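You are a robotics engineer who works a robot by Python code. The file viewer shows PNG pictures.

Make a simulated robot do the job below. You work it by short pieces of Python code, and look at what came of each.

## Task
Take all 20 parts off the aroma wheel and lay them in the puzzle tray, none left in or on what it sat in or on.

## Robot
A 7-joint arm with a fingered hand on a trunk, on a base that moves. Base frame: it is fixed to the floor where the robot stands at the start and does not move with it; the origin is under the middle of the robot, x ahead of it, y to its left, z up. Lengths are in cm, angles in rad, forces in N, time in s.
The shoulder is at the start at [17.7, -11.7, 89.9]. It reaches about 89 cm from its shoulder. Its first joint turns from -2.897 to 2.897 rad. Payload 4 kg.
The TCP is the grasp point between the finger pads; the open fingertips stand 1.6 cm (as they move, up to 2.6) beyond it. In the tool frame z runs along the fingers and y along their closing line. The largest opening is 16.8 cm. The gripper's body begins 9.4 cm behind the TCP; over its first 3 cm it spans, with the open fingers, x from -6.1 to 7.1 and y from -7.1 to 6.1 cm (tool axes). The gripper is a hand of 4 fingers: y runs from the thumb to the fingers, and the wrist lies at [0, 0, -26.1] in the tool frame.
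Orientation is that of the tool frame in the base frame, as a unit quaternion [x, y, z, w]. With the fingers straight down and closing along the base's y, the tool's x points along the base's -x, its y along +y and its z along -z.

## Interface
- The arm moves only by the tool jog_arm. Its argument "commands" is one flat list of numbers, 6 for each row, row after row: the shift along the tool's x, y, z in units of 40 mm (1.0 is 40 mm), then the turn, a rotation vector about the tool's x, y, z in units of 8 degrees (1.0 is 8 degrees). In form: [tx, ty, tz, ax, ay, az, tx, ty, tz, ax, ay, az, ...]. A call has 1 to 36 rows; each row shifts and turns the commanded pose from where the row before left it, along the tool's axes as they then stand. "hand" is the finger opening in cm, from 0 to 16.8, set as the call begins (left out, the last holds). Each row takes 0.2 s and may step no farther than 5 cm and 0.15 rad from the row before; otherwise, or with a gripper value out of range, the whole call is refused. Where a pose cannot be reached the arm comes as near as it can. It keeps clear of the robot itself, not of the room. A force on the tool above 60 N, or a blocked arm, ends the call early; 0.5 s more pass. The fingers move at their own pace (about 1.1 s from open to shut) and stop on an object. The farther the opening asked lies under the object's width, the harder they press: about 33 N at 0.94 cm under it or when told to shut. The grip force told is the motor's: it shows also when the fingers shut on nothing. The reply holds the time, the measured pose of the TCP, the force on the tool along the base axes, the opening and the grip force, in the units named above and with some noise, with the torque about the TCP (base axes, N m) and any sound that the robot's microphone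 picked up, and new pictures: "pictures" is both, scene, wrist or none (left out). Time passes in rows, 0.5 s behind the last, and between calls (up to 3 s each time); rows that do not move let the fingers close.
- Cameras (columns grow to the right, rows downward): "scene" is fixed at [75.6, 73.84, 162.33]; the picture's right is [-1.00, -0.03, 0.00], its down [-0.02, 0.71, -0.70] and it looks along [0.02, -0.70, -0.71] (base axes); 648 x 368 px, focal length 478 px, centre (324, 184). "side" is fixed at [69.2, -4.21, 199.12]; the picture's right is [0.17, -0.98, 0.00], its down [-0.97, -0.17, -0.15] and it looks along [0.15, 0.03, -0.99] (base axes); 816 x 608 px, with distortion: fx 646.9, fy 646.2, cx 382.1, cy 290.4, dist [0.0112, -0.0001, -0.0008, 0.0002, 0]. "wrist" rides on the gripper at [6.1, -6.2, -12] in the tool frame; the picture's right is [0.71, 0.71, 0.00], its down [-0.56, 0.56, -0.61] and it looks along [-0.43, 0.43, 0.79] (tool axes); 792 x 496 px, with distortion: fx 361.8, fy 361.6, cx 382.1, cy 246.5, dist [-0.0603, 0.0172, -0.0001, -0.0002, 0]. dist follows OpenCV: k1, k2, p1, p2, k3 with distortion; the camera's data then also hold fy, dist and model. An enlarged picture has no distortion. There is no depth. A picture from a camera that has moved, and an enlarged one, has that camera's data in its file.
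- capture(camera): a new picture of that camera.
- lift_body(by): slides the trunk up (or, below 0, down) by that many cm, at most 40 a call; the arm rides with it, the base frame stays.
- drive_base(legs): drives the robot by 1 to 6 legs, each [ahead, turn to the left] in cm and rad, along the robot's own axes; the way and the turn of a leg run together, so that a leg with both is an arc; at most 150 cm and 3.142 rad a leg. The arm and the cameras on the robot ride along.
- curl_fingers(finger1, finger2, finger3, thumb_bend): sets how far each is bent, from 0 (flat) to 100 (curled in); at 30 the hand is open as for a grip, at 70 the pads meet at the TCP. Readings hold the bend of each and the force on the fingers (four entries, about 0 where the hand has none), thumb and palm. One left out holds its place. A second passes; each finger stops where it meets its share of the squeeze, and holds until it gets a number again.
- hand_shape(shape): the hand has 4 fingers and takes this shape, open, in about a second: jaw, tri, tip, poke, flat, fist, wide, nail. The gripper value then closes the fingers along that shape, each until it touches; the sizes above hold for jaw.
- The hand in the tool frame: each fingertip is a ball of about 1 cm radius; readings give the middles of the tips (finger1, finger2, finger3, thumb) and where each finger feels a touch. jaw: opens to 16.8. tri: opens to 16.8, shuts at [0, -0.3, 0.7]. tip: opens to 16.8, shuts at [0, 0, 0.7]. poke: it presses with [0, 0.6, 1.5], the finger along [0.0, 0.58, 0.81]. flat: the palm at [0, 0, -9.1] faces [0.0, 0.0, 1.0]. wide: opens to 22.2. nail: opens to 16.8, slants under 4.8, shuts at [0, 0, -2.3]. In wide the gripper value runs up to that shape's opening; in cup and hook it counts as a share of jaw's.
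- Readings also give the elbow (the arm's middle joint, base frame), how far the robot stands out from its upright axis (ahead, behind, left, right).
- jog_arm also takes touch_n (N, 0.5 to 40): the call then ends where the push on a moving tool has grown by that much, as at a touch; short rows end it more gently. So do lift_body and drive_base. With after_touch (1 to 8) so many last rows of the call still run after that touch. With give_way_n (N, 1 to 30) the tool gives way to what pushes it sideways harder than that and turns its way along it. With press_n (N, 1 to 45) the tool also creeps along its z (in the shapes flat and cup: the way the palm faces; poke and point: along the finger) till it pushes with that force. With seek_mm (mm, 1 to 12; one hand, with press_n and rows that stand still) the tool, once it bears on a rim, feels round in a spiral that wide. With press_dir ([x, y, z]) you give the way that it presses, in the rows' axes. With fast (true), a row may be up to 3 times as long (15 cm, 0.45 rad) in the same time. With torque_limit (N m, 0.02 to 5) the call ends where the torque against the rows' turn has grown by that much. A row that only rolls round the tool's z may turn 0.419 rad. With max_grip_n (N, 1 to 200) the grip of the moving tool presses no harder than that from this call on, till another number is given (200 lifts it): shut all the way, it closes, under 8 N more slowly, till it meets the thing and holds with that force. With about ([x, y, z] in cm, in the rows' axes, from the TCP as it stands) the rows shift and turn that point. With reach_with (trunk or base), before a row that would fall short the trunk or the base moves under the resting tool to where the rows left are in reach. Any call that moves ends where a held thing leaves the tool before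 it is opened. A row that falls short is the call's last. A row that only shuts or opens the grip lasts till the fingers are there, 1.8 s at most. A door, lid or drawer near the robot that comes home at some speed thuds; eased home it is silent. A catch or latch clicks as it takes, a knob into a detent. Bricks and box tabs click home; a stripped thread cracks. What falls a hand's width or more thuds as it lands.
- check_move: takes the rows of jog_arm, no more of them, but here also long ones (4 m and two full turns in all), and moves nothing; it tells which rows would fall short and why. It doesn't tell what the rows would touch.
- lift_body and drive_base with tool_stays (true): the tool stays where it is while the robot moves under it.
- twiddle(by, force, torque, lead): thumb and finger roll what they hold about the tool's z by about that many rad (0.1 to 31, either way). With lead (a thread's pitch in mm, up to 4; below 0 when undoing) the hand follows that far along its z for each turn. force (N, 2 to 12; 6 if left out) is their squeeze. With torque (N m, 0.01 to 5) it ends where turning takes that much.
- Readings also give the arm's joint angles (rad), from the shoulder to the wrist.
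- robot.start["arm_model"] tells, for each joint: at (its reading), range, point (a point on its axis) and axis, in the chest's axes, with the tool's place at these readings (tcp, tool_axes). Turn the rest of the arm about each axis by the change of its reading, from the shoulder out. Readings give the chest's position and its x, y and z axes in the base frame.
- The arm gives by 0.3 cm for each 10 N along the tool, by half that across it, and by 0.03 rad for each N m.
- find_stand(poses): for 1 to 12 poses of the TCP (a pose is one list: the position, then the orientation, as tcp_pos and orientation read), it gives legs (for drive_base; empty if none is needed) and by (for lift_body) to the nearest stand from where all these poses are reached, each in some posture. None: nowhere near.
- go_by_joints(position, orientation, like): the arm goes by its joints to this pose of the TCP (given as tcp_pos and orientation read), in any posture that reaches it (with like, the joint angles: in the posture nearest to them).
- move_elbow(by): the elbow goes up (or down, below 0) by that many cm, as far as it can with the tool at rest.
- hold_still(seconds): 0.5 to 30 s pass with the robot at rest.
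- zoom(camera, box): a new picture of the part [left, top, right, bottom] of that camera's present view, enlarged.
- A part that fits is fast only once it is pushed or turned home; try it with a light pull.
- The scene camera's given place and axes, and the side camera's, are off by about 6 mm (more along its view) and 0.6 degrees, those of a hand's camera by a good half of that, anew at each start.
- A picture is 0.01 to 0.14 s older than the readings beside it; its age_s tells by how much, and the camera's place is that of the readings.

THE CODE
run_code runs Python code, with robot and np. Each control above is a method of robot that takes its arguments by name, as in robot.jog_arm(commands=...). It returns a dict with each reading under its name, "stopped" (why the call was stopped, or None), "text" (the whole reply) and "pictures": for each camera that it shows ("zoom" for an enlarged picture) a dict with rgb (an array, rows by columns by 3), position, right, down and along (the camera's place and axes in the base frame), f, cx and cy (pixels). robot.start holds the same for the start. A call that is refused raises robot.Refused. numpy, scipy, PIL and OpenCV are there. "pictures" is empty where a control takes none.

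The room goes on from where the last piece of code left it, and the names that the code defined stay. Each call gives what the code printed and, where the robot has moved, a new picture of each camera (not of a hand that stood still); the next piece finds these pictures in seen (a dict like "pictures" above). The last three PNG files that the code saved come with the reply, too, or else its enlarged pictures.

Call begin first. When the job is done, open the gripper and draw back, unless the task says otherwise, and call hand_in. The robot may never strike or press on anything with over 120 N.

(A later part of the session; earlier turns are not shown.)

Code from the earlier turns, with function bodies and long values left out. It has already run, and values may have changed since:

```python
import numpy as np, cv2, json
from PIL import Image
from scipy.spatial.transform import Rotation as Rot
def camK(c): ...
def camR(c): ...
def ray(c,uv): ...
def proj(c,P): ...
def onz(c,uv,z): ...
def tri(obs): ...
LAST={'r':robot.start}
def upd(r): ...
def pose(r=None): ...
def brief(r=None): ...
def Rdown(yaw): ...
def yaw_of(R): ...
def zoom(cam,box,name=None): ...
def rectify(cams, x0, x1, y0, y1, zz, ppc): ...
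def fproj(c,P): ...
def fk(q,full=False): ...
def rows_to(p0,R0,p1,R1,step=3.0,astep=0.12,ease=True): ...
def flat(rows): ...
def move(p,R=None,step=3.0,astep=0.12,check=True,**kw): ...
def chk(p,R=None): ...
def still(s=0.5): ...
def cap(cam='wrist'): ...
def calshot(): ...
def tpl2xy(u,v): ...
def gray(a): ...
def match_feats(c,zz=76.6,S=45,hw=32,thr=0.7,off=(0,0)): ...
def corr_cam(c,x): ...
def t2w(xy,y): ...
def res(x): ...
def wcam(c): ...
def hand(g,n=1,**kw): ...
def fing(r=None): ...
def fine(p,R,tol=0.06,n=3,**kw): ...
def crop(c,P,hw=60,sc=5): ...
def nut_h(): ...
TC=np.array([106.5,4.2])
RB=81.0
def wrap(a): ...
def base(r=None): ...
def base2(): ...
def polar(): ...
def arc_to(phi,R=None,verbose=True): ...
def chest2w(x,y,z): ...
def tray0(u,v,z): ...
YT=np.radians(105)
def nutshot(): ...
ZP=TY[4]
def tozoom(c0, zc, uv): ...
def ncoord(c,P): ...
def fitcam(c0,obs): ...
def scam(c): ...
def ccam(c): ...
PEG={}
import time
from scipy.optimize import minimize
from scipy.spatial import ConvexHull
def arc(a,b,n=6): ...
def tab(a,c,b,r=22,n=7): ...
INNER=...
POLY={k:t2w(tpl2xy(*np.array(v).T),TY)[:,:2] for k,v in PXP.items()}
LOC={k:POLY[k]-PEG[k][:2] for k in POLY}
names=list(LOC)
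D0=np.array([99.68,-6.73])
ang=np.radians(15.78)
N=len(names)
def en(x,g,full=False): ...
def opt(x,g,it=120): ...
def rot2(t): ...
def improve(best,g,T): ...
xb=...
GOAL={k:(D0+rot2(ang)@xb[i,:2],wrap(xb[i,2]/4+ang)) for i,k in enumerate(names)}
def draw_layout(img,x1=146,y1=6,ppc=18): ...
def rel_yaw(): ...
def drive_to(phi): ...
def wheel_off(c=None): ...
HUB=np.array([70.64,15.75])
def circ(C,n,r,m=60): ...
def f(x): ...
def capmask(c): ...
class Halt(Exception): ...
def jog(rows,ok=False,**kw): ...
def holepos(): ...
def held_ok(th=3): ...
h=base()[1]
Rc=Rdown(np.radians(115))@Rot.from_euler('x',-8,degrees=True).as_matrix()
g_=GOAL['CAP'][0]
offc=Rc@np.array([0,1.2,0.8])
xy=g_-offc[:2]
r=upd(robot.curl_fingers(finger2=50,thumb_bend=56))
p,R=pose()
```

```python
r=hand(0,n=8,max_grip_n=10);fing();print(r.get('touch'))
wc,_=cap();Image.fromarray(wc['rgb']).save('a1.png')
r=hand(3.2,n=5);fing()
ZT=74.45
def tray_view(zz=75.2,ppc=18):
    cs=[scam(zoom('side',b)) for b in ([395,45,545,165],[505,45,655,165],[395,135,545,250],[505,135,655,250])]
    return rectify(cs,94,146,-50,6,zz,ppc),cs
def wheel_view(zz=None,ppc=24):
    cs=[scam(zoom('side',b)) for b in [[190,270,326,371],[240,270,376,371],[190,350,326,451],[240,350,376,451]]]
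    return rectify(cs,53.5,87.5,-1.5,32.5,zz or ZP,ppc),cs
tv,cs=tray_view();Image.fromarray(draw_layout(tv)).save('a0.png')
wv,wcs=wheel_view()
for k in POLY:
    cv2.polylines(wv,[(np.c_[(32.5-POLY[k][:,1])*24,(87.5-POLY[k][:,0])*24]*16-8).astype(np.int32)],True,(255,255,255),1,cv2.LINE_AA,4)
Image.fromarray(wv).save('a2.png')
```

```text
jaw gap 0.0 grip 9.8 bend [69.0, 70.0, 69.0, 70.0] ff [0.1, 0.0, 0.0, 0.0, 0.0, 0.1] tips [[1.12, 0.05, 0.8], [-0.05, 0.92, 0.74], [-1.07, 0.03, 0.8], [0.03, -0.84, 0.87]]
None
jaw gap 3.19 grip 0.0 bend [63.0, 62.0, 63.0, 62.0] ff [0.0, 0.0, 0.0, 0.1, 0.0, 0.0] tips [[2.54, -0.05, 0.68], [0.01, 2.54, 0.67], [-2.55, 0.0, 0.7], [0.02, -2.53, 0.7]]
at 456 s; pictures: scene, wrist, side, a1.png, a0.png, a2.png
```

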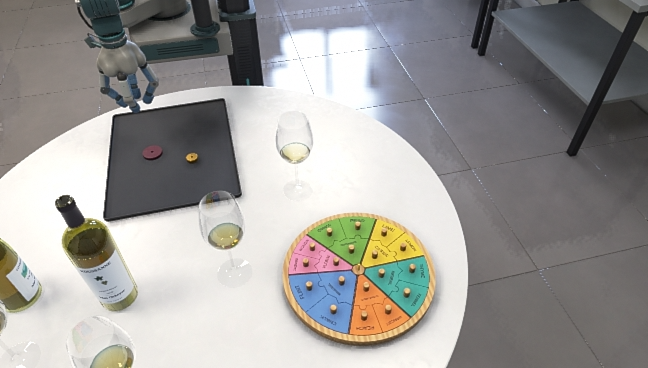

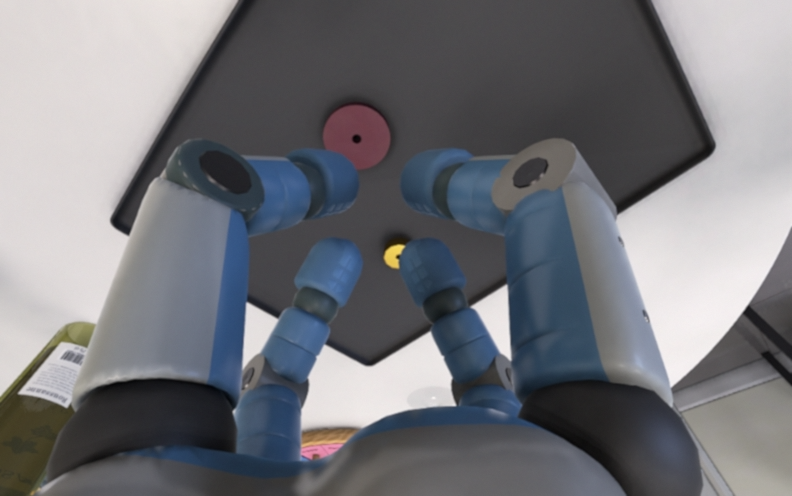

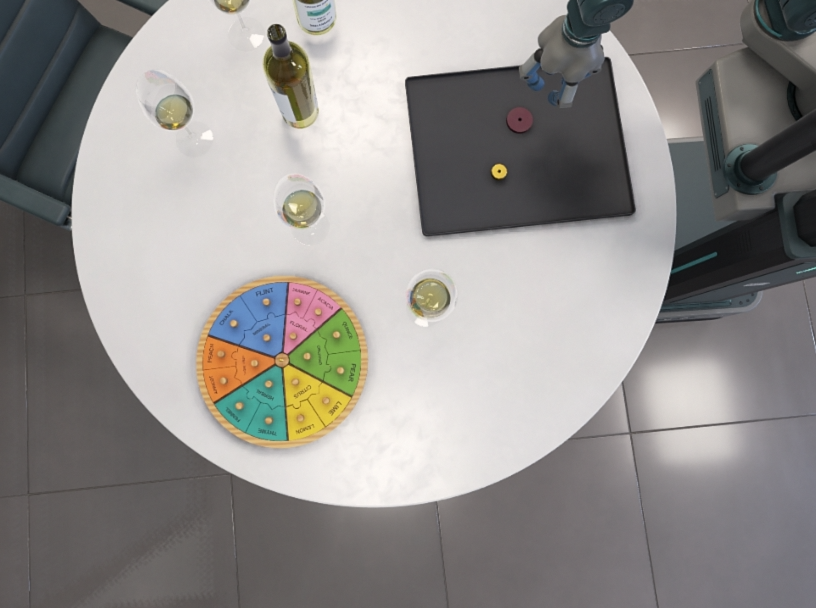

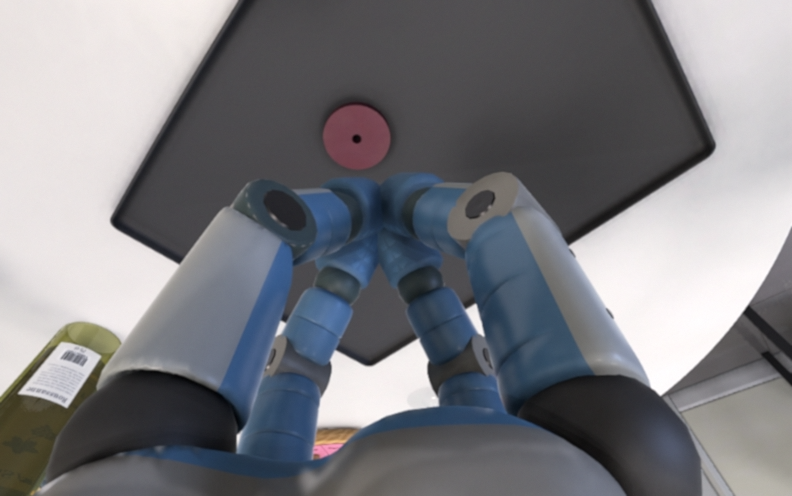

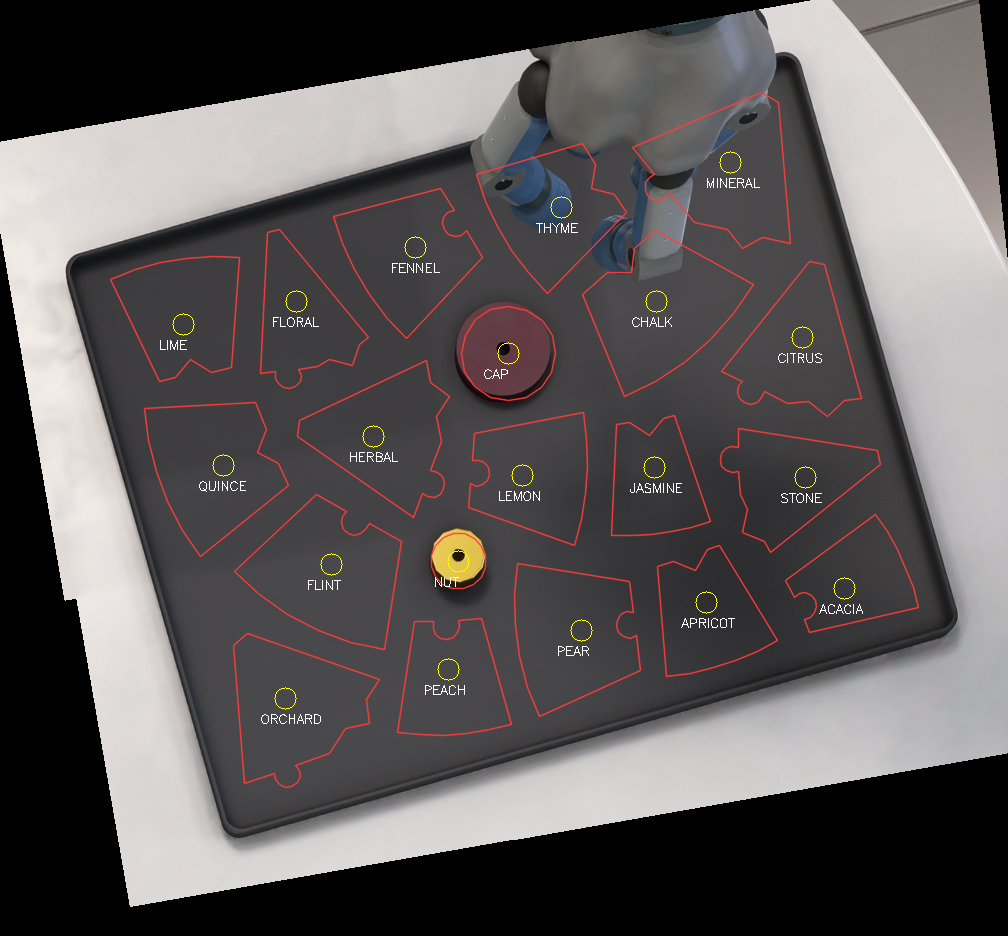

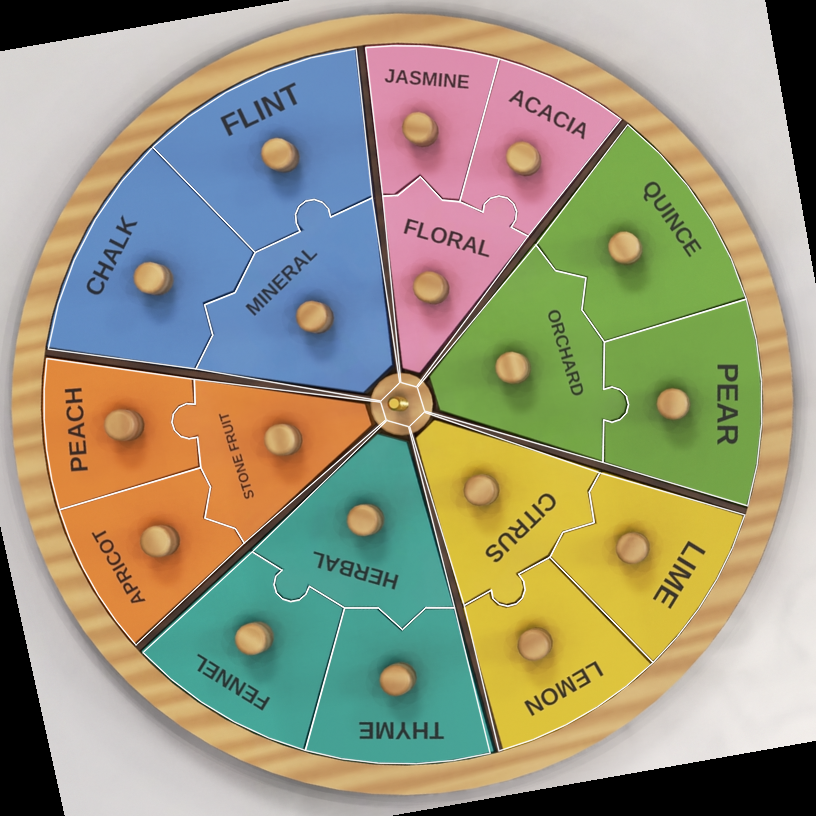

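```python
# shorter apexes of the inner pieces
for k,(a,b) in INNER.items():
    P=POLY[k].copy()
    for i,j in ((-2,-3),(-1,0)):
        d=P[j]-HUB;P[i]=HUB+d/np.linalg.norm(d)*1.35
    POLY[k]=P;LOC[k]=P-PEG[k][:2]
H=[LOC[k][ConvexHull(LOC[k]).vertices] for k in names];M=max(len(h) for h in H)
HV=np.array([np.vstack([h,np.repeat(h[-1:],M-len(h),0)]) for h in H])
FIXED={'CAP':np.array([146-349/18,6-503.5/18]),'NUT':np.array([114.85,-19.45])}
def reopt(gs=(1.7,1.6,1.55)):
    global xb,GOAL
    x=xb.copy();bnd=[(None,None)]*(3*N)
    for k,v in FIXED.items():
        i=names.index(k);x[i,:2]=rot2(-ang)@(v[:2]-D0)
        if len(v)>2: x[i,2]=(v[2]-ang)*4
        for j in range(3): bnd[3*i+j]=(x[i,j],x[i,j])
    for g in gs:
        s=minimize(en,x.ravel(),args=(g,),jac=True,method='L-BFGS-B',bounds=bnd,options={'maxiter':400});x=s.x.reshape(N,3)
    xb=x;print('gaps',en(x.ravel(),g,True))
    GOAL={k:(D0+rot2(ang)@xb[i,:2],wrap(xb[i,2]/4+ang)) for i,k in enumerate(names)}
reopt()
OBST=[(np.array([85.95,-9.16]),4.5),(np.array([97.73,15.9]),4.5),(np.array([120.9,22.4]),4.3)]
def clear(xy,yaw):
    cam=np.array(xy)+8.7*np.array([np.cos(yaw+np.radians(224.5)),np.sin(yaw+np.radians(224.5))])
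    return min(min(np.linalg.norm(xy-o)-r-7.5,np.linalg.norm(cam-o)-r-3.0) for o,r in OBST)
ONWHEEL=[k for k in PEG];INTRAY=[]
def fingclear(xy,yaw,others):
    d=1e9
    for a in range(4):
        u=np.array([np.cos(yaw+a*np.pi/2),np.sin(yaw+a*np.pi/2)])
        for t in (2.5,3.0,3.5):
            for o,r in others: d=min(d,np.linalg.norm(xy+t*u-o)-r-1.15)
    return d
PHW,PHT=172,284
def arm_az(xy,phi):
    ph=np.radians(phi);P=TC+RB*np.array([np.cos(ph),np.sin(ph)]);h=ph+np.pi/2
    q=rot2(-h)@(xy-P);dist=np.linalg.norm(q-[6,0]);a0=np.arctan2(q[1],q[0]-6)-np.interp(dist,[40,60,70],[0.85,0.7,0.2])
    s=np.array([6,0])+16.6*np.array([np.cos(a0),np.sin(a0)]);d=q-s
    return h+np.arctan2(d[1],d[0])
def plan(k):
    a,(b,th)=PEG[k][:2],GOAL[k];az0,az1=arm_az(a,PHW),arm_az(b,PHT);bestp=None
    o0=[(PEG[j][:2],0.65) for j in ONWHEEL if j!=k]+[(HUB,0.3)]
    o1=[(GOAL[j][0],0.65) for j in INTRAY]+[(GOAL['NUT'][0],1.5)]
    for j0 in np.radians(np.arange(-130,131,3)):
        y0=az0-j0-np.pi/2;y1=y0+th;j1=wrap(az1-y1-np.pi/2)
        if abs(j1)>np.radians(130): continue
        c=min(clear(a,y0),clear(b,y1));f=min(fingclear(a,y0,o0),fingclear(b,y1,o1))
        cost=(j0+0.5)**2+(j1+0.5)**2+10*max(0,3.7-c)**2+30*max(0,0.7-f)**2
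        if bestp is None or cost<bestp[0]: bestp=(cost,wrap(y0),wrap(y1),j0,j1,c,f)
    return bestp
for k in PEG:
    b=plan(k);print(k,np.round(np.degrees(b[1:5])),np.round(b[5:],1))
def j6(): return LAST['r']['joint angles'][6]
def goxy(xy,z,yaw=None,dyaw=None,step=3.0,**kw):
    p0,R0=pose();y0=yaw_of(R0)
    if dyaw is None: dyaw=0 if yaw is None else wrap(yaw-y0)
    p1=np.r_[xy,z]
    for s in np.linspace(0,1,25):
        p=p0+(p1-p0)*s
        if p[2]<101 and clear(p[:2],y0+dyaw*s)<2.0: raise Halt(f'clearance {p} {clear(p[:2],y0+dyaw*s)}')
    n=int(np.ceil(abs(dyaw)/2.6+1e-9)) or 1;rows=[]
    for i in range(n):
        rows+=rows_to(p0+(p1-p0)*i/n,R0 if i==0 else Rdown(y0+dyaw*i/n),p0+(p1-p0)*(i+1)/n,Rdown(y0+dyaw*(i+1)/n),step,0.14)
    return jog(rows,**kw)
def turn_for(yaw,jgoal):
    # yaw change that ends at this yaw with joint 6 near jgoal
    y0=yaw_of(pose()[1]);d=wrap(yaw-y0);c=[d-2*np.pi,d,d+2*np.pi]
    return min(c,key=lambda x:abs(j6()-x-jgoal))
ZL=84.
def carry_xy(): return chest2w(3,36,0)[:2]
goxy(carry_xy(),ZL,base()[1]+np.radians(100));brief();print(LAST['r']['joint angles'])
drive_to(PHW);brief()
```

```text
gaps (np.float64(1.3854278993640543), np.float64(1.205684283867292))
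FLINT [-55.  72. -10. -46.] [5.5 1.2]
CHALK [-67.  92.  11. -67.] [12.1  2. ]
MINERAL [-31.  74. -31. -57.] [11.8  0.3]
JASMINE [-70. 125.  -1. -89.] [3.8 0.7]
ACACIA [  29.  -10. -103.   66.] [5.8 0.7]
FLORAL [ -97.  115.   29. -102.] [10.4  0.2]
QUINCE [-85.  83.   8. -67.] [5.9 1.6]
PEAR [-82. 105.   5. -65.] [8.5 1.4]
ORCHARD [  4. -66. -73.  93.] [5.9 0.2]
LIME [-67.  64.  -4. -56.] [14.1  0.9]
LEMON [-28.  28. -34.   2.] [19.7  0.7]
CITRUS [  57.    1. -121.   35.] [13.9  0.3]
THYME [ 39. -19. -91.  34.] [24.5  1.2]
FENNEL [ 24.  -3. -70.  17.] [25.2  0.8]
HERBAL [ -5.  97. -52. -74.] [19.9  0.2]
APRICOT [-13.  67. -34. -20.] [22.2  0.8]
PEACH [-31.  58. -19. -22.] [13.   0.7]
STONE [  2.  -0. -58.  47.] [17.   0.4]
t 458.1 tcp [120.66 -38.55  83.93] yaw 113.4 tilt 0.6 F [-0.5, -0.2, -0.4] gap 3.2 grip 0.1 stop None
[-0.806, -1.307, 0.262, 2.323, 0.002, 0.567, -1.199]
base [171.5  82.    0.9]
t 467.2 tcp [61.44  8.84 83.96] yaw 2.2 tilt 0.8 F [0.0, 0.0, -0.1] gap 3.2 grip 0.0 stop None
at 467 s; pictures: scene, wrist, side
```

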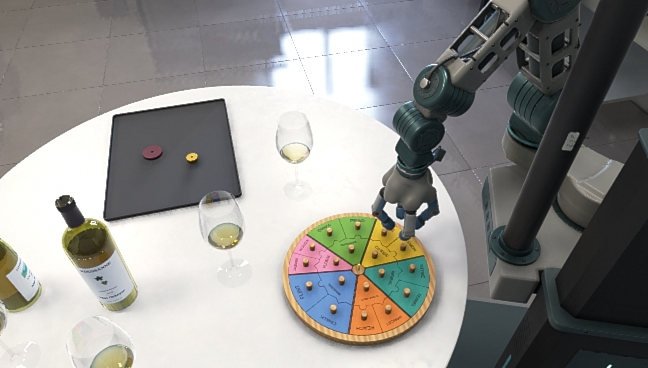

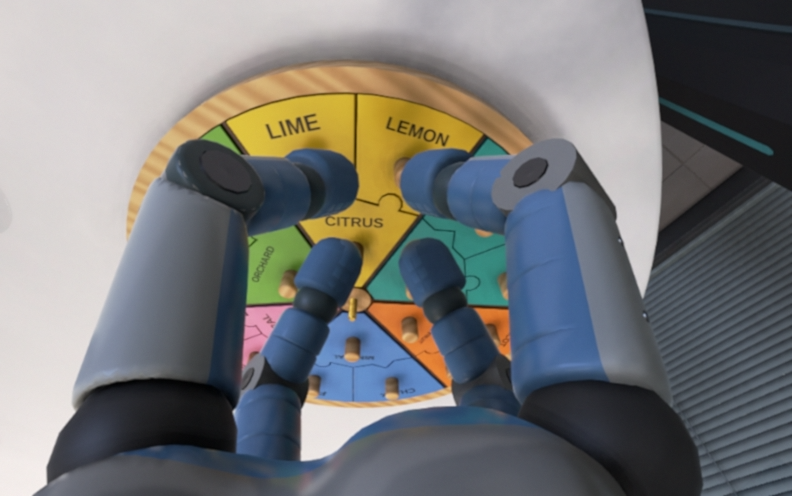

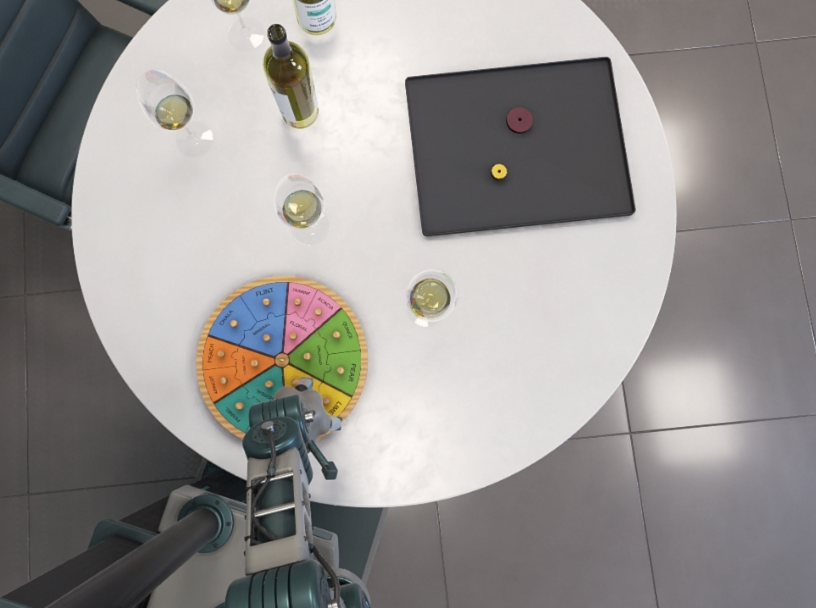

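```python
def hcirc(C,r,m=24):
    t=np.linspace(0,2*np.pi,m,endpoint=False);return np.array(C)+r*np.c_[np.cos(t),np.sin(t),0*t]
def overlay_pick(k):
    zw=wcam(zoom('wrist',[292,130,472,270]));t=zw['rgb'].copy()
    for zz in (ZP,78.1):
        for q in fproj(zw,hcirc([*PEG[k][:2],zz],0.64)): cv2.circle(t,(int(q[0]),int(q[1])),1,(0,255,255),-1)
    cv2.polylines(t,[fproj(zw,np.c_[POLY[k],np.full(len(POLY[k]),ZP)]).astype(np.int32)],True,(255,255,255),1)
    return t
k='LEMON';PL=plan(k)
goxy(PEG[k][:2],ZL,dyaw=turn_for(PL[1],PL[3]));brief();print(j6(),PL[3])
Rk=Rdown(PL[1])
move([*PEG[k][:2],80.5],Rk,step=1.5);still();brief()
t1=overlay_pick(k)
r=move([*PEG[k][:2],77.8],Rk,step=0.2,touch_n=2.5);brief();fing();print(r.get('touch'))
still();brief()
t2=overlay_pick(k)
Image.fromarray(np.vstack([t1,t2])).save('a0.png')
```

```text
t 468.9 tcp [60.81  9.9  83.77] yaw -28.0 tilt 0.3 F [-0.3, 0.3, -0.1] gap 3.2 grip 0.0 stop None
-0.632 -0.5934119456780721
t 470.9 tcp [60.7  10.22 80.69] yaw -28.0 tilt 0.3 F [0.4, 0.1, -0.3] gap 3.2 grip 0.1 stop None
t 474.5 tcp [60.8  10.06 78.16] yaw -28.0 tilt 0.3 F [-0.1, 0.7, 1.0] gap 3.21 grip 0.0 stop stopped in row 16: the force on the tool changed by as much as was asked; the commanded pose now lies on the row's line, as far along as the tool got
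jaw gap 3.21 grip 0.0 bend [63.0, 62.0, 63.0, 62.0] ff [0.1, 0.5, 0.3, 0.0, 0.1, 0.1] tips [[2.54, -0.05, 0.68], [-0.01, 2.51, 0.77], [-2.51, -0.01, 0.62], [0.02, -2.53, 0.7]]
[None, [-0.29, 2.53, 1.77], None, None]
t 475.1 tcp [60.78 10.06 78.16] yaw -28.0 tilt 0.3 F [0.5, 0.1, 1.3] gap 3.21 grip 0.0 stop None
at 475 s; pictures: scene, wrist, side, a0.png
```

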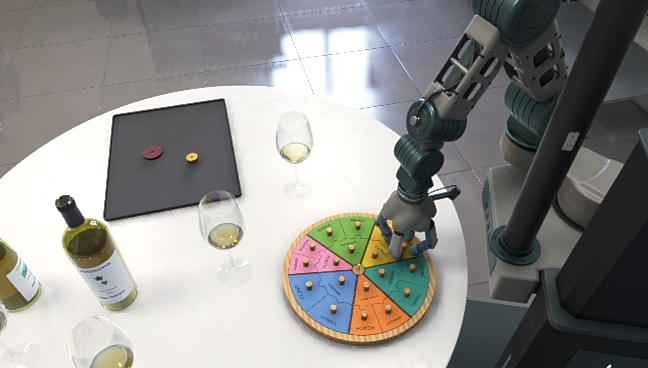

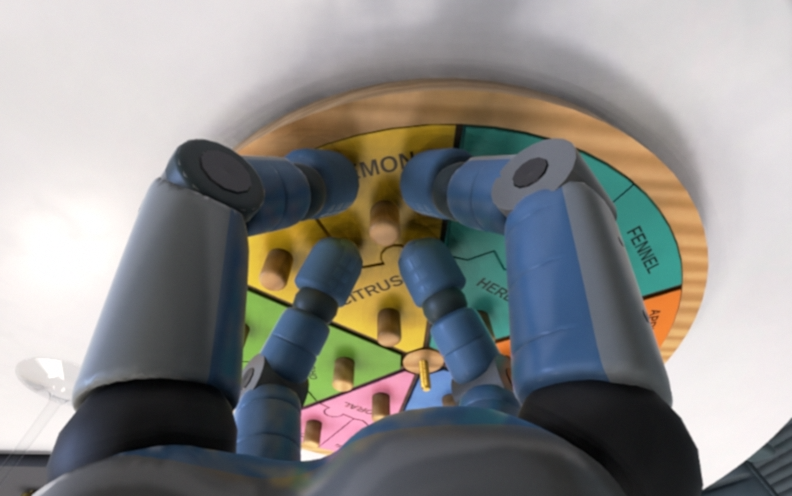

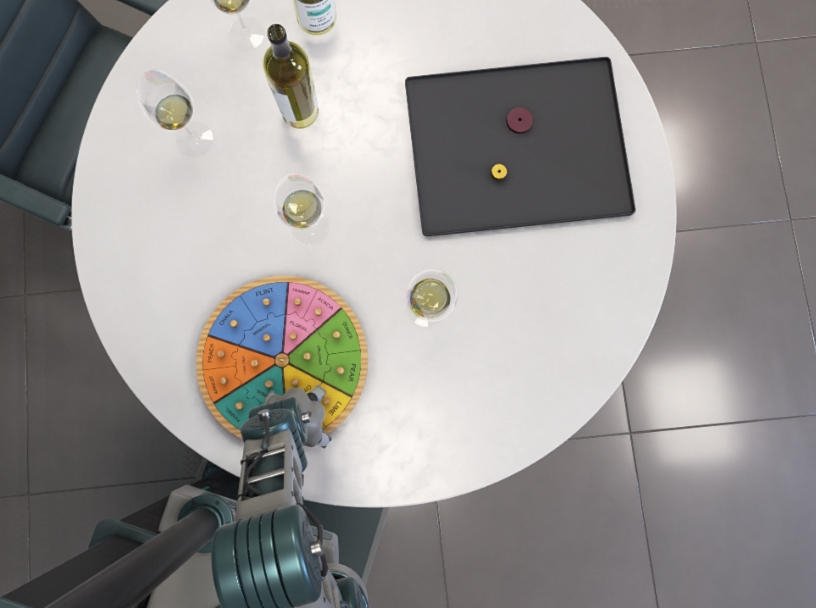

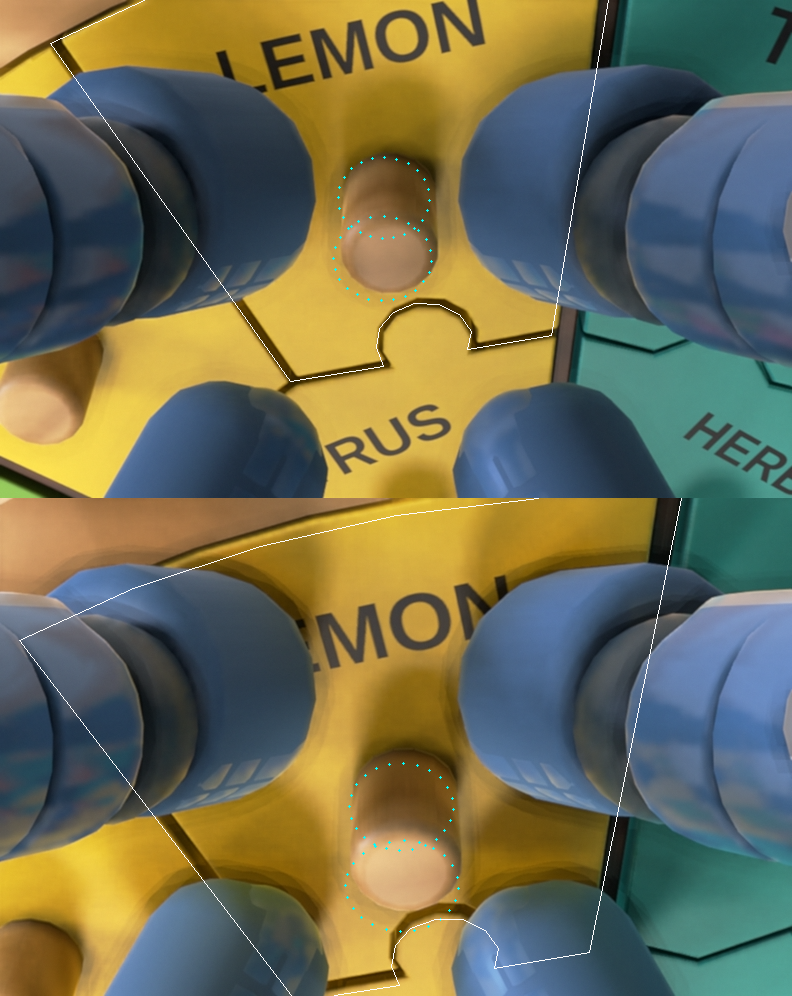

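```python
r=jog([[0,0,-0.025,0,0,0]]);brief()
r=hand(0,n=6,max_grip_n=14);brief();fing();print(r.get('touch'))
r=still(0.6);brief();fing()
r=jog([[0,0,-0.05,0,0,0]]*8,touch_n=5);brief();fing();print(r.get('touch'))
zoom('scene',[365,200,455,275],'a1.png');
```

```text
t 475.4 tcp [60.78  9.95 78.11] yaw -28.0 tilt 0.4 F [-0.6, 0.7, 0.7] gap 3.21 grip 0.0 stop None
t 477.6 tcp [60.78 10.07 78.24] yaw -28.0 tilt 0.4 F [0.0, -0.2, -0.4] gap 0.83 grip 9.6 stop None
jaw gap 0.83 grip 9.6 bend [68.0, 68.0, 69.0, 68.0] ff [10.2, 10.8, 8.5, 0.1, 9.8, 0.1] tips [[1.44, 0.0, 0.69], [0.0, 1.37, 0.7], [-1.25, 0.0, 0.61], [0.01, -1.18, 0.57]]
[[0.75, 0.1, 0.66], [0.1, 0.77, 0.69], [-0.55, -0.01, 0.57], [0.0, -0.52, 0.64]]
t 478.2 tcp [60.78 10.07 78.24] yaw -28.0 tilt 0.4 F [-0.2, 0.1, -0.6] gap 0.83 grip 9.9 stop None
jaw gap 0.83 grip 9.9 bend [68.0, 68.0, 69.0, 68.0] ff [10.2, 10.7, 8.5, 0.0, 9.8, 0.1] tips [[1.44, 0.0, 0.69], [0.0, 1.37, 0.7], [-1.25, 0.0, 0.61], [0.01, -1.18, 0.57]]
t 480.3 tcp [60.82 10.07 79.79] yaw -28.0 tilt 0.4 F [0.2, 0.2, -0.9] gap 0.74 grip 9.8 stop None
jaw gap 0.74 grip 9.8 bend [68.0, 68.0, 69.0, 69.0] ff [9.9, 10.6, 8.4, 0.0, 9.5, 0.0] tips [[1.44, 0.0, 0.69], [0.0, 1.37, 0.7], [-1.25, 0.0, 0.61], [0.0, -1.17, 0.7]]
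[[0.68, 0.04, 0.68], [0.08, 0.79, 0.72], [-0.55, -0.01, 0.6], [0.07, -0.55, 0.72]]
at 480 s; pictures: scene, wrist, side, a1.png
```

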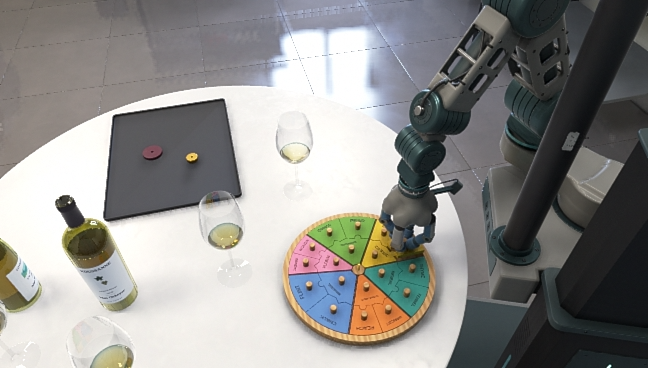

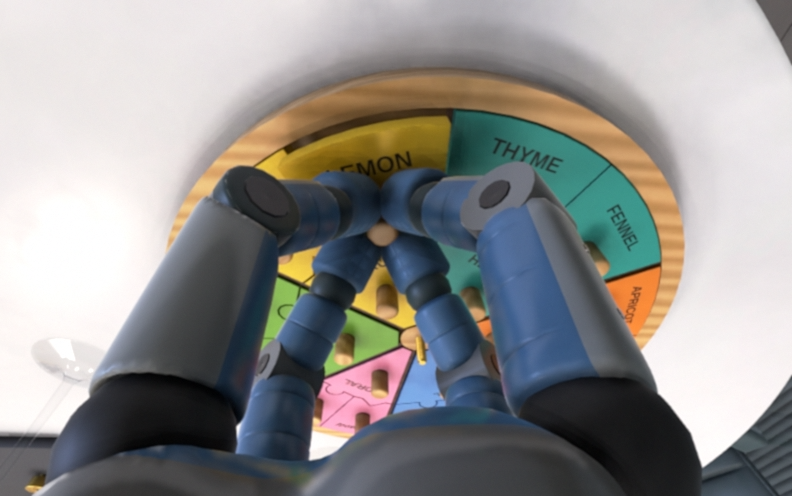

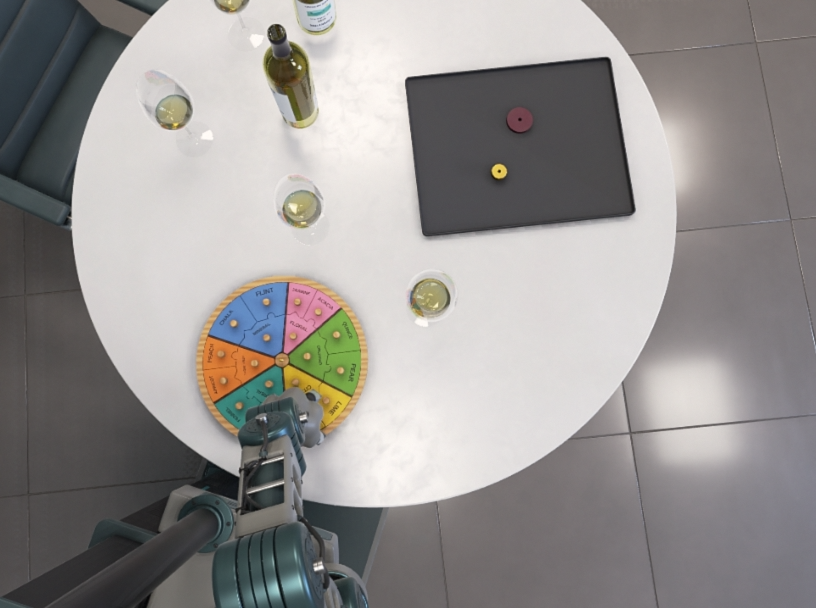

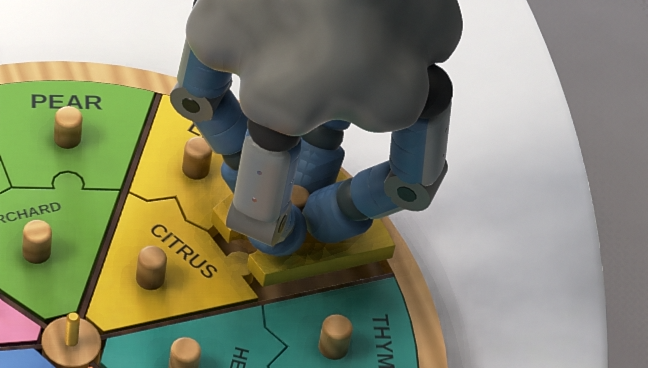

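```python
def held4():
    r=LAST['r'];ff=r['finger forces']
    if min(ff[0],ff[1],ff[2],ff[4])<2 or r['finger_gap']<0.4: fing();raise Halt('hold lost or odd')
def carry_to_tray(k,PL,ypick):
    p,R=pose();move([p[0],p[1],ZL],R,step=1.5);held4()
    goxy(carry_xy(),ZL,step=2.5);held4()
    # keep the camera away from the table's middle while driving
    h=base()[1];rel=wrap(yaw_of(pose()[1])+np.radians(224.5)-(h+np.pi/2))
    if abs(rel)<np.radians(50): print('camera inward',np.degrees(rel))
    drive_to(PHT);held4()
    b,th=GOAL[k];yp=ypick+th
    goxy(carry_xy(),ZL,dyaw=turn_for(yp,PL[4]));held4()
    goxy(b,ZL-1,step=2.5);held4()
    return b,Rdown(yp)
ypick=yaw_of(pose()[1])
b,Rp=carry_to_tray(k,PL,ypick);brief();print(j6(),PL[4])
move([*b,79.0],Rp,step=1.5);fine(np.r_[b,78.6],Rp,tol=0.12,n=2);brief()
r=move([*b,76.3],Rp,step=0.15,touch_n=2.5);brief();fing()
r=still();brief()
zoom('scene',[120,110,240,200],'a1.png');
```

```text
base [284.   80.9   0.2]
t 497.4 tcp [119.84 -23.05  82.89] yaw 28.6 tilt 0.2 F [-0.3, 0.3, 0.0] gap 0.79 grip 14.4 stop None
-0.003 0.026360292859006762
t 500.3 tcp [119.88 -22.89  78.56] yaw 28.6 tilt 0.2 F [-1.0, 0.5, -0.4] gap 0.86 grip 13.5 stop None
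t 503.4 tcp [119.83 -23.12  77.1 ] yaw 28.6 tilt 0.2 F [0.4, 0.4, 2.8] gap 0.77 grip 14.0 stop stopped in row 13: the force on the tool changed by as much as was asked; the commanded pose now lies on the row's line, as far along as the tool got
jaw gap 0.77 grip 14.0 bend [69.0, 68.0, 69.0, 69.0] ff [13.9, 14.8, 11.4, 0.1, 12.7, 0.1] tips [[1.31, 0.0, 0.6], [0.0, 1.49, 0.69], [-1.25, 0.0, 0.61], [-0.11, -1.12, 0.59]]
t 503.9 tcp [119.83 -23.12  77.09] yaw 28.6 tilt 0.2 F [0.4, 0.2, 0.9] gap 0.83 grip 14.0 stop None
at 504 s; pictures: scene, wrist, side, a1.png
```

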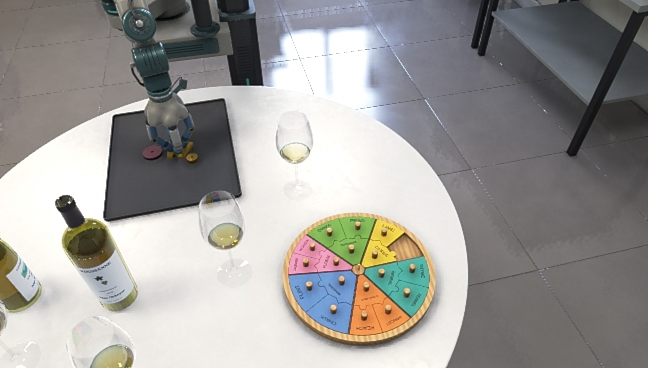

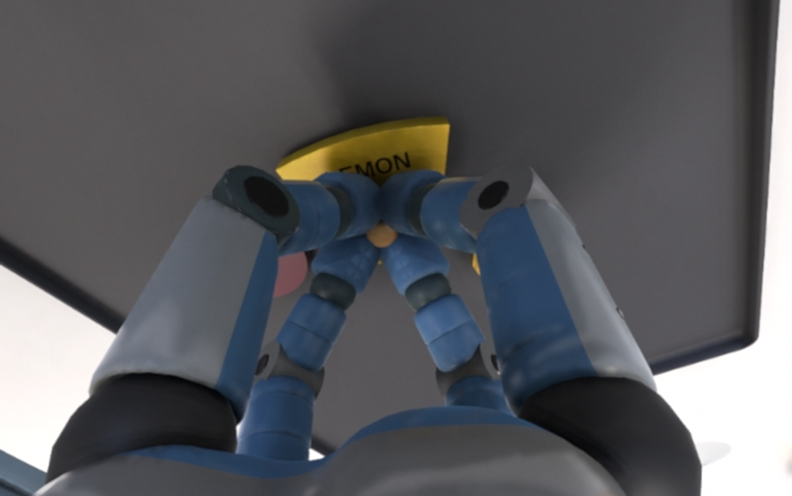

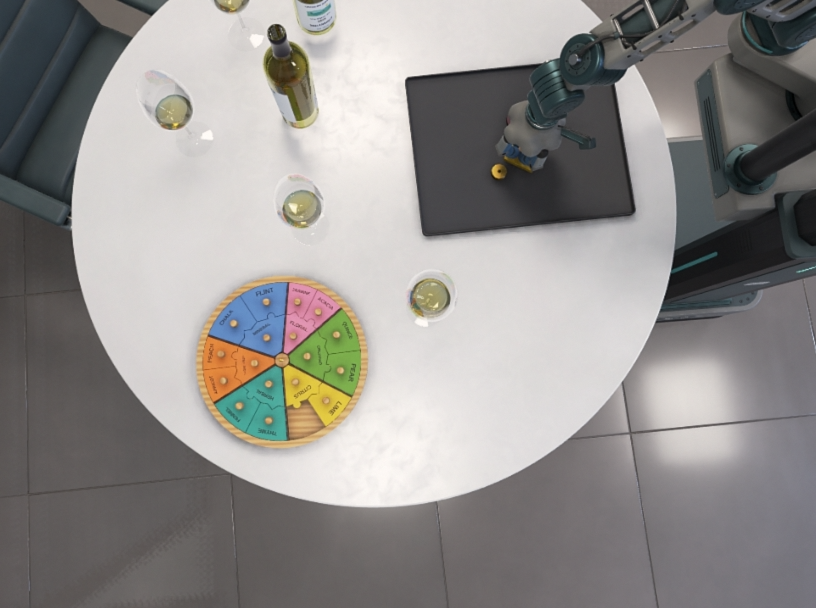

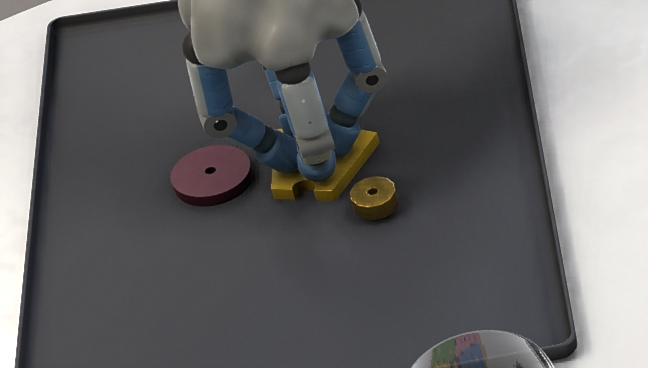

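```python
def release_and_back(k,back=True):
    r=hand(3.0,n=4)
    if r['finger_gap']<2.5: r=hand(3.0,n=3)
    ff=r['finger forces']
    p,R=pose();move(p+[0,0,2.5],R,step=0.7);move([p[0],p[1],ZL],R,step=2.5)
    ONWHEEL.remove(k);INTRAY.append(k)
    print('released',ff)
    goxy(carry_xy(),ZL)
    goxy(carry_xy(),ZL,dyaw=turn_for(base()[1]+np.radians(90),-1.0))
    if back: drive_to(PHW)
release_and_back(k)
tv,cs=tray_view(75.35);Image.fromarray(draw_layout(tv)).save('a0.png')
```

```text
released [0.6, 0.0, 0.0, 0.1, 0.0, 0.1]
base [172.3  81.2  -1.1]
at 522 s; pictures: scene, wrist, side, a0.png
```

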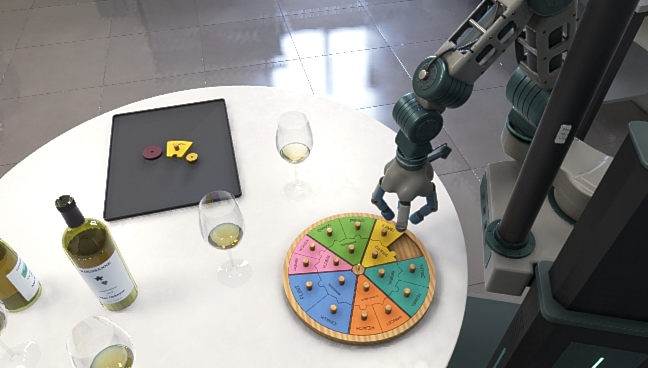

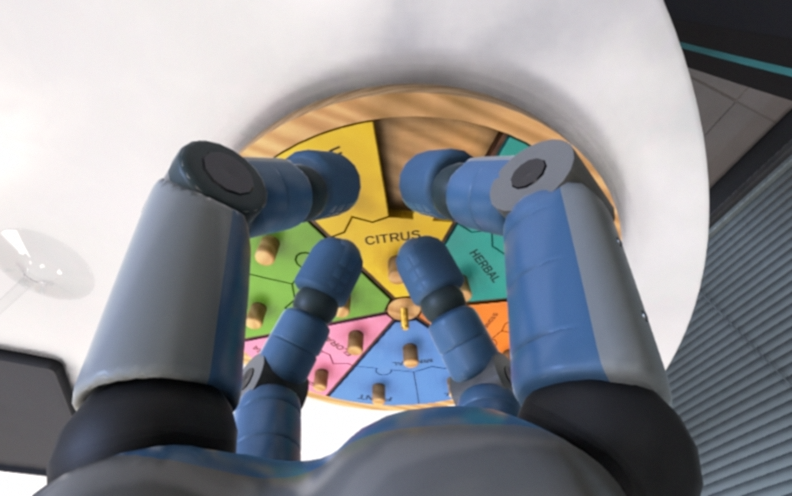

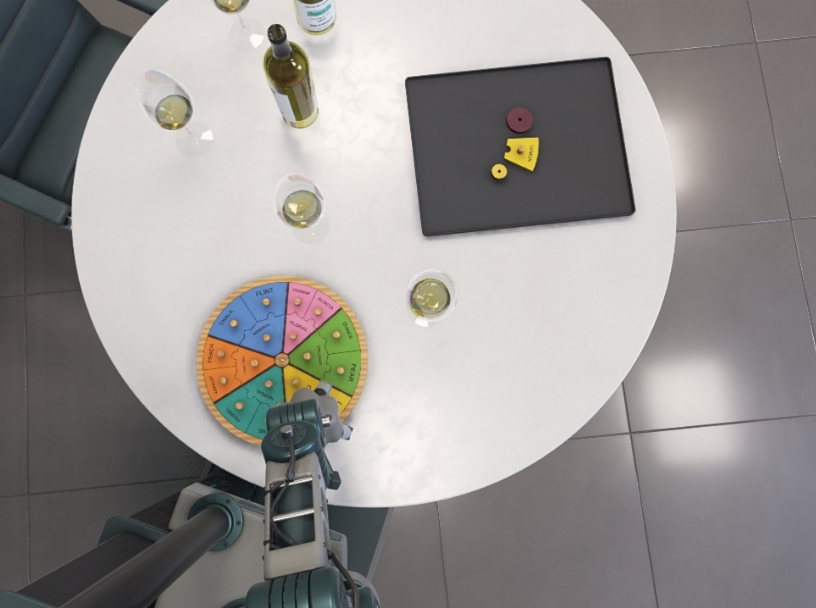

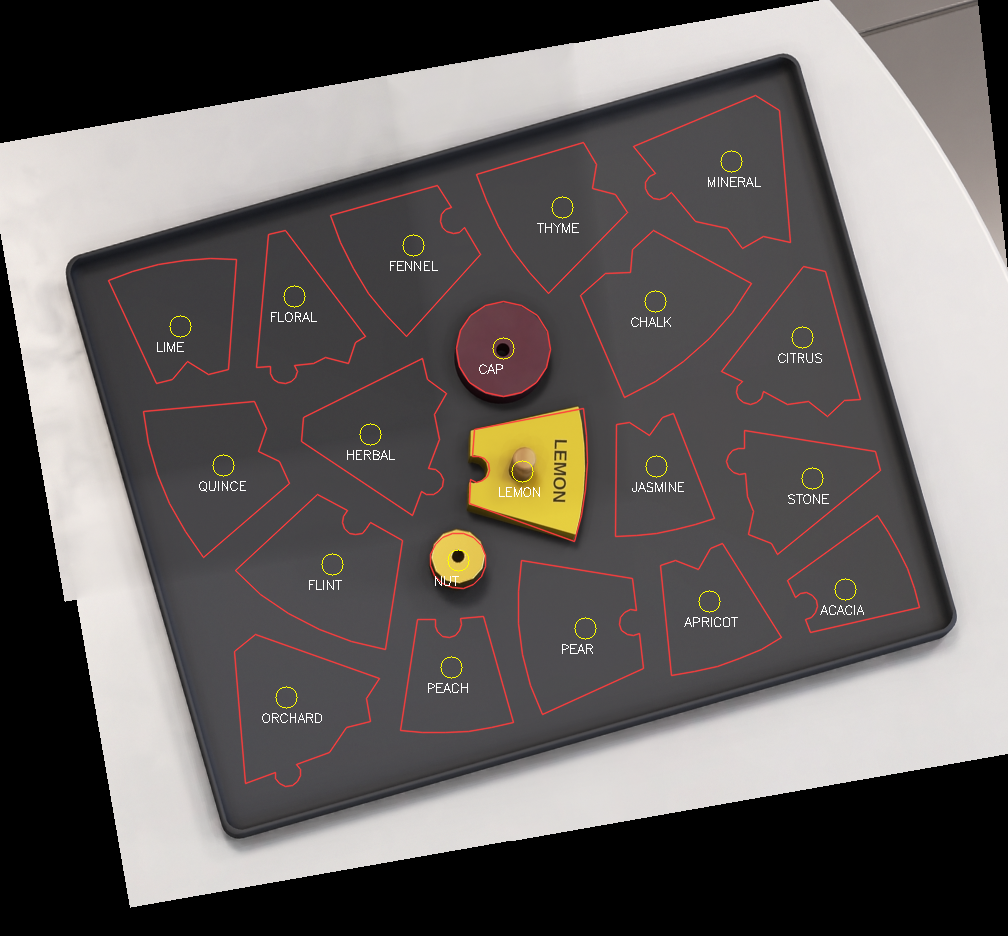

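```python
def touch_down(xy,R,zlo,zexp,tol):
    for i in range(3):
        r=move([*xy,zlo],R,step=0.18,touch_n=2.5)
        zt=pose()[0][2]
        if not r['stopped']: break
        if zt<zexp+tol: break
        r=still(0.6)
        if r['contact_force'][2]>1.2 or i==2: brief();fing();raise Halt(f'early touch at {zt}')
    return zt,bool(r['stopped'])
def pick(k):
    PL=plan(k);xy=PEG[k][:2];Rk=Rdown(PL[1])
    goxy(carry_xy(),ZL,dyaw=turn_for(PL[1],PL[3]),hand=3.0)
    goxy(xy,ZL-1,yaw=PL[1],step=2.5)
    move([*xy,80.5],Rk,step=1.5);fine(np.r_[xy,80.2],Rk,tol=0.12,n=2)
    img=overlay_pick(k)
    zt,t=touch_down(xy,Rk,77.85,78.12,0.3)
    jog([[0,0,-0.025,0,0,0]])
    r=hand(0,n=6,max_grip_n=14);r=still(0.5)
    print(k,'pick z %.2f'%zt,t,'gap',r['finger_gap'],'ff',r['finger forces'],'F',r['contact_force'],'j6 %.2f/%.2f'%(j6(),PL[3]))
    held4()
    ypick=yaw_of(pose()[1])
    r=jog([[0,0,-0.05,0,0,0]]*8,touch_n=5)
    if r['stopped']: brief();fing();raise Halt('resistance on lifting')
    held4()
    return PL,ypick,img
def place(k,PL,ypick):
    b,Rp=carry_to_tray(k,PL,ypick)
    c=chk([*b,77.0],Rp)
    if not c.startswith('every row'): print(c);raise Halt('reach')
    move([*b,80.0],Rp,step=1.5);fine(np.r_[b,79.3],Rp,tol=0.12,n=2)
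    zt,t=touch_down(b,Rp,76.5,77.1,0.35)
    p,R=pose()
    print(k,'place z %.2f'%zt,t,'err',p[:2]-b,'yaw err %.1f'%np.degrees(wrap(yaw_of(R)-yaw_of(Rp))),'F',LAST['r']['contact_force'],'j6 %.2f/%.2f'%(j6(),PL[4]),'trunk',LAST['r']['chest position'][2])
    if not t: raise Halt('no floor')
def cycle(ks):
    ims=[]
    try:
        for k in ks:
            PL,ypick,img=pick(k);ims.append(cv2.resize(img,(528,332)))
            globals().update(CUR=(k,PL,ypick))
            place(k,PL,ypick);release_and_back(k)
    finally:
        if ims: Image.fromarray(np.hstack(ims)).save('a1.png')
    tv,cs=tray_view(75.35);Image.fromarray(draw_layout(tv)).save('a0.png')
t0=time.time();cycle(['LIME']);print(time.time()-t0)
```

```text
LIME pick z 78.06 True gap 0.73 ff [13.2, 15.9, 10.8, 0.0, 14.9, 0.0] F [-0.5, 0.3, 1.2] j6 -0.08/-0.07
base [283.5  80.4   1. ]
LIME place z 77.19 True err [-0.169 -0.043] yaw err 0.2 F [-0.5, 0.7, 1.7] j6 -0.99/-0.98 trunk 108.12
released [0.6, 0.0, 0.3, 0.1, 0.1, 0.1]
base [171.4  81.5  -0.7]
59.07377862930298
at 576 s; pictures: scene, wrist, side, a1.png, a0.png
```

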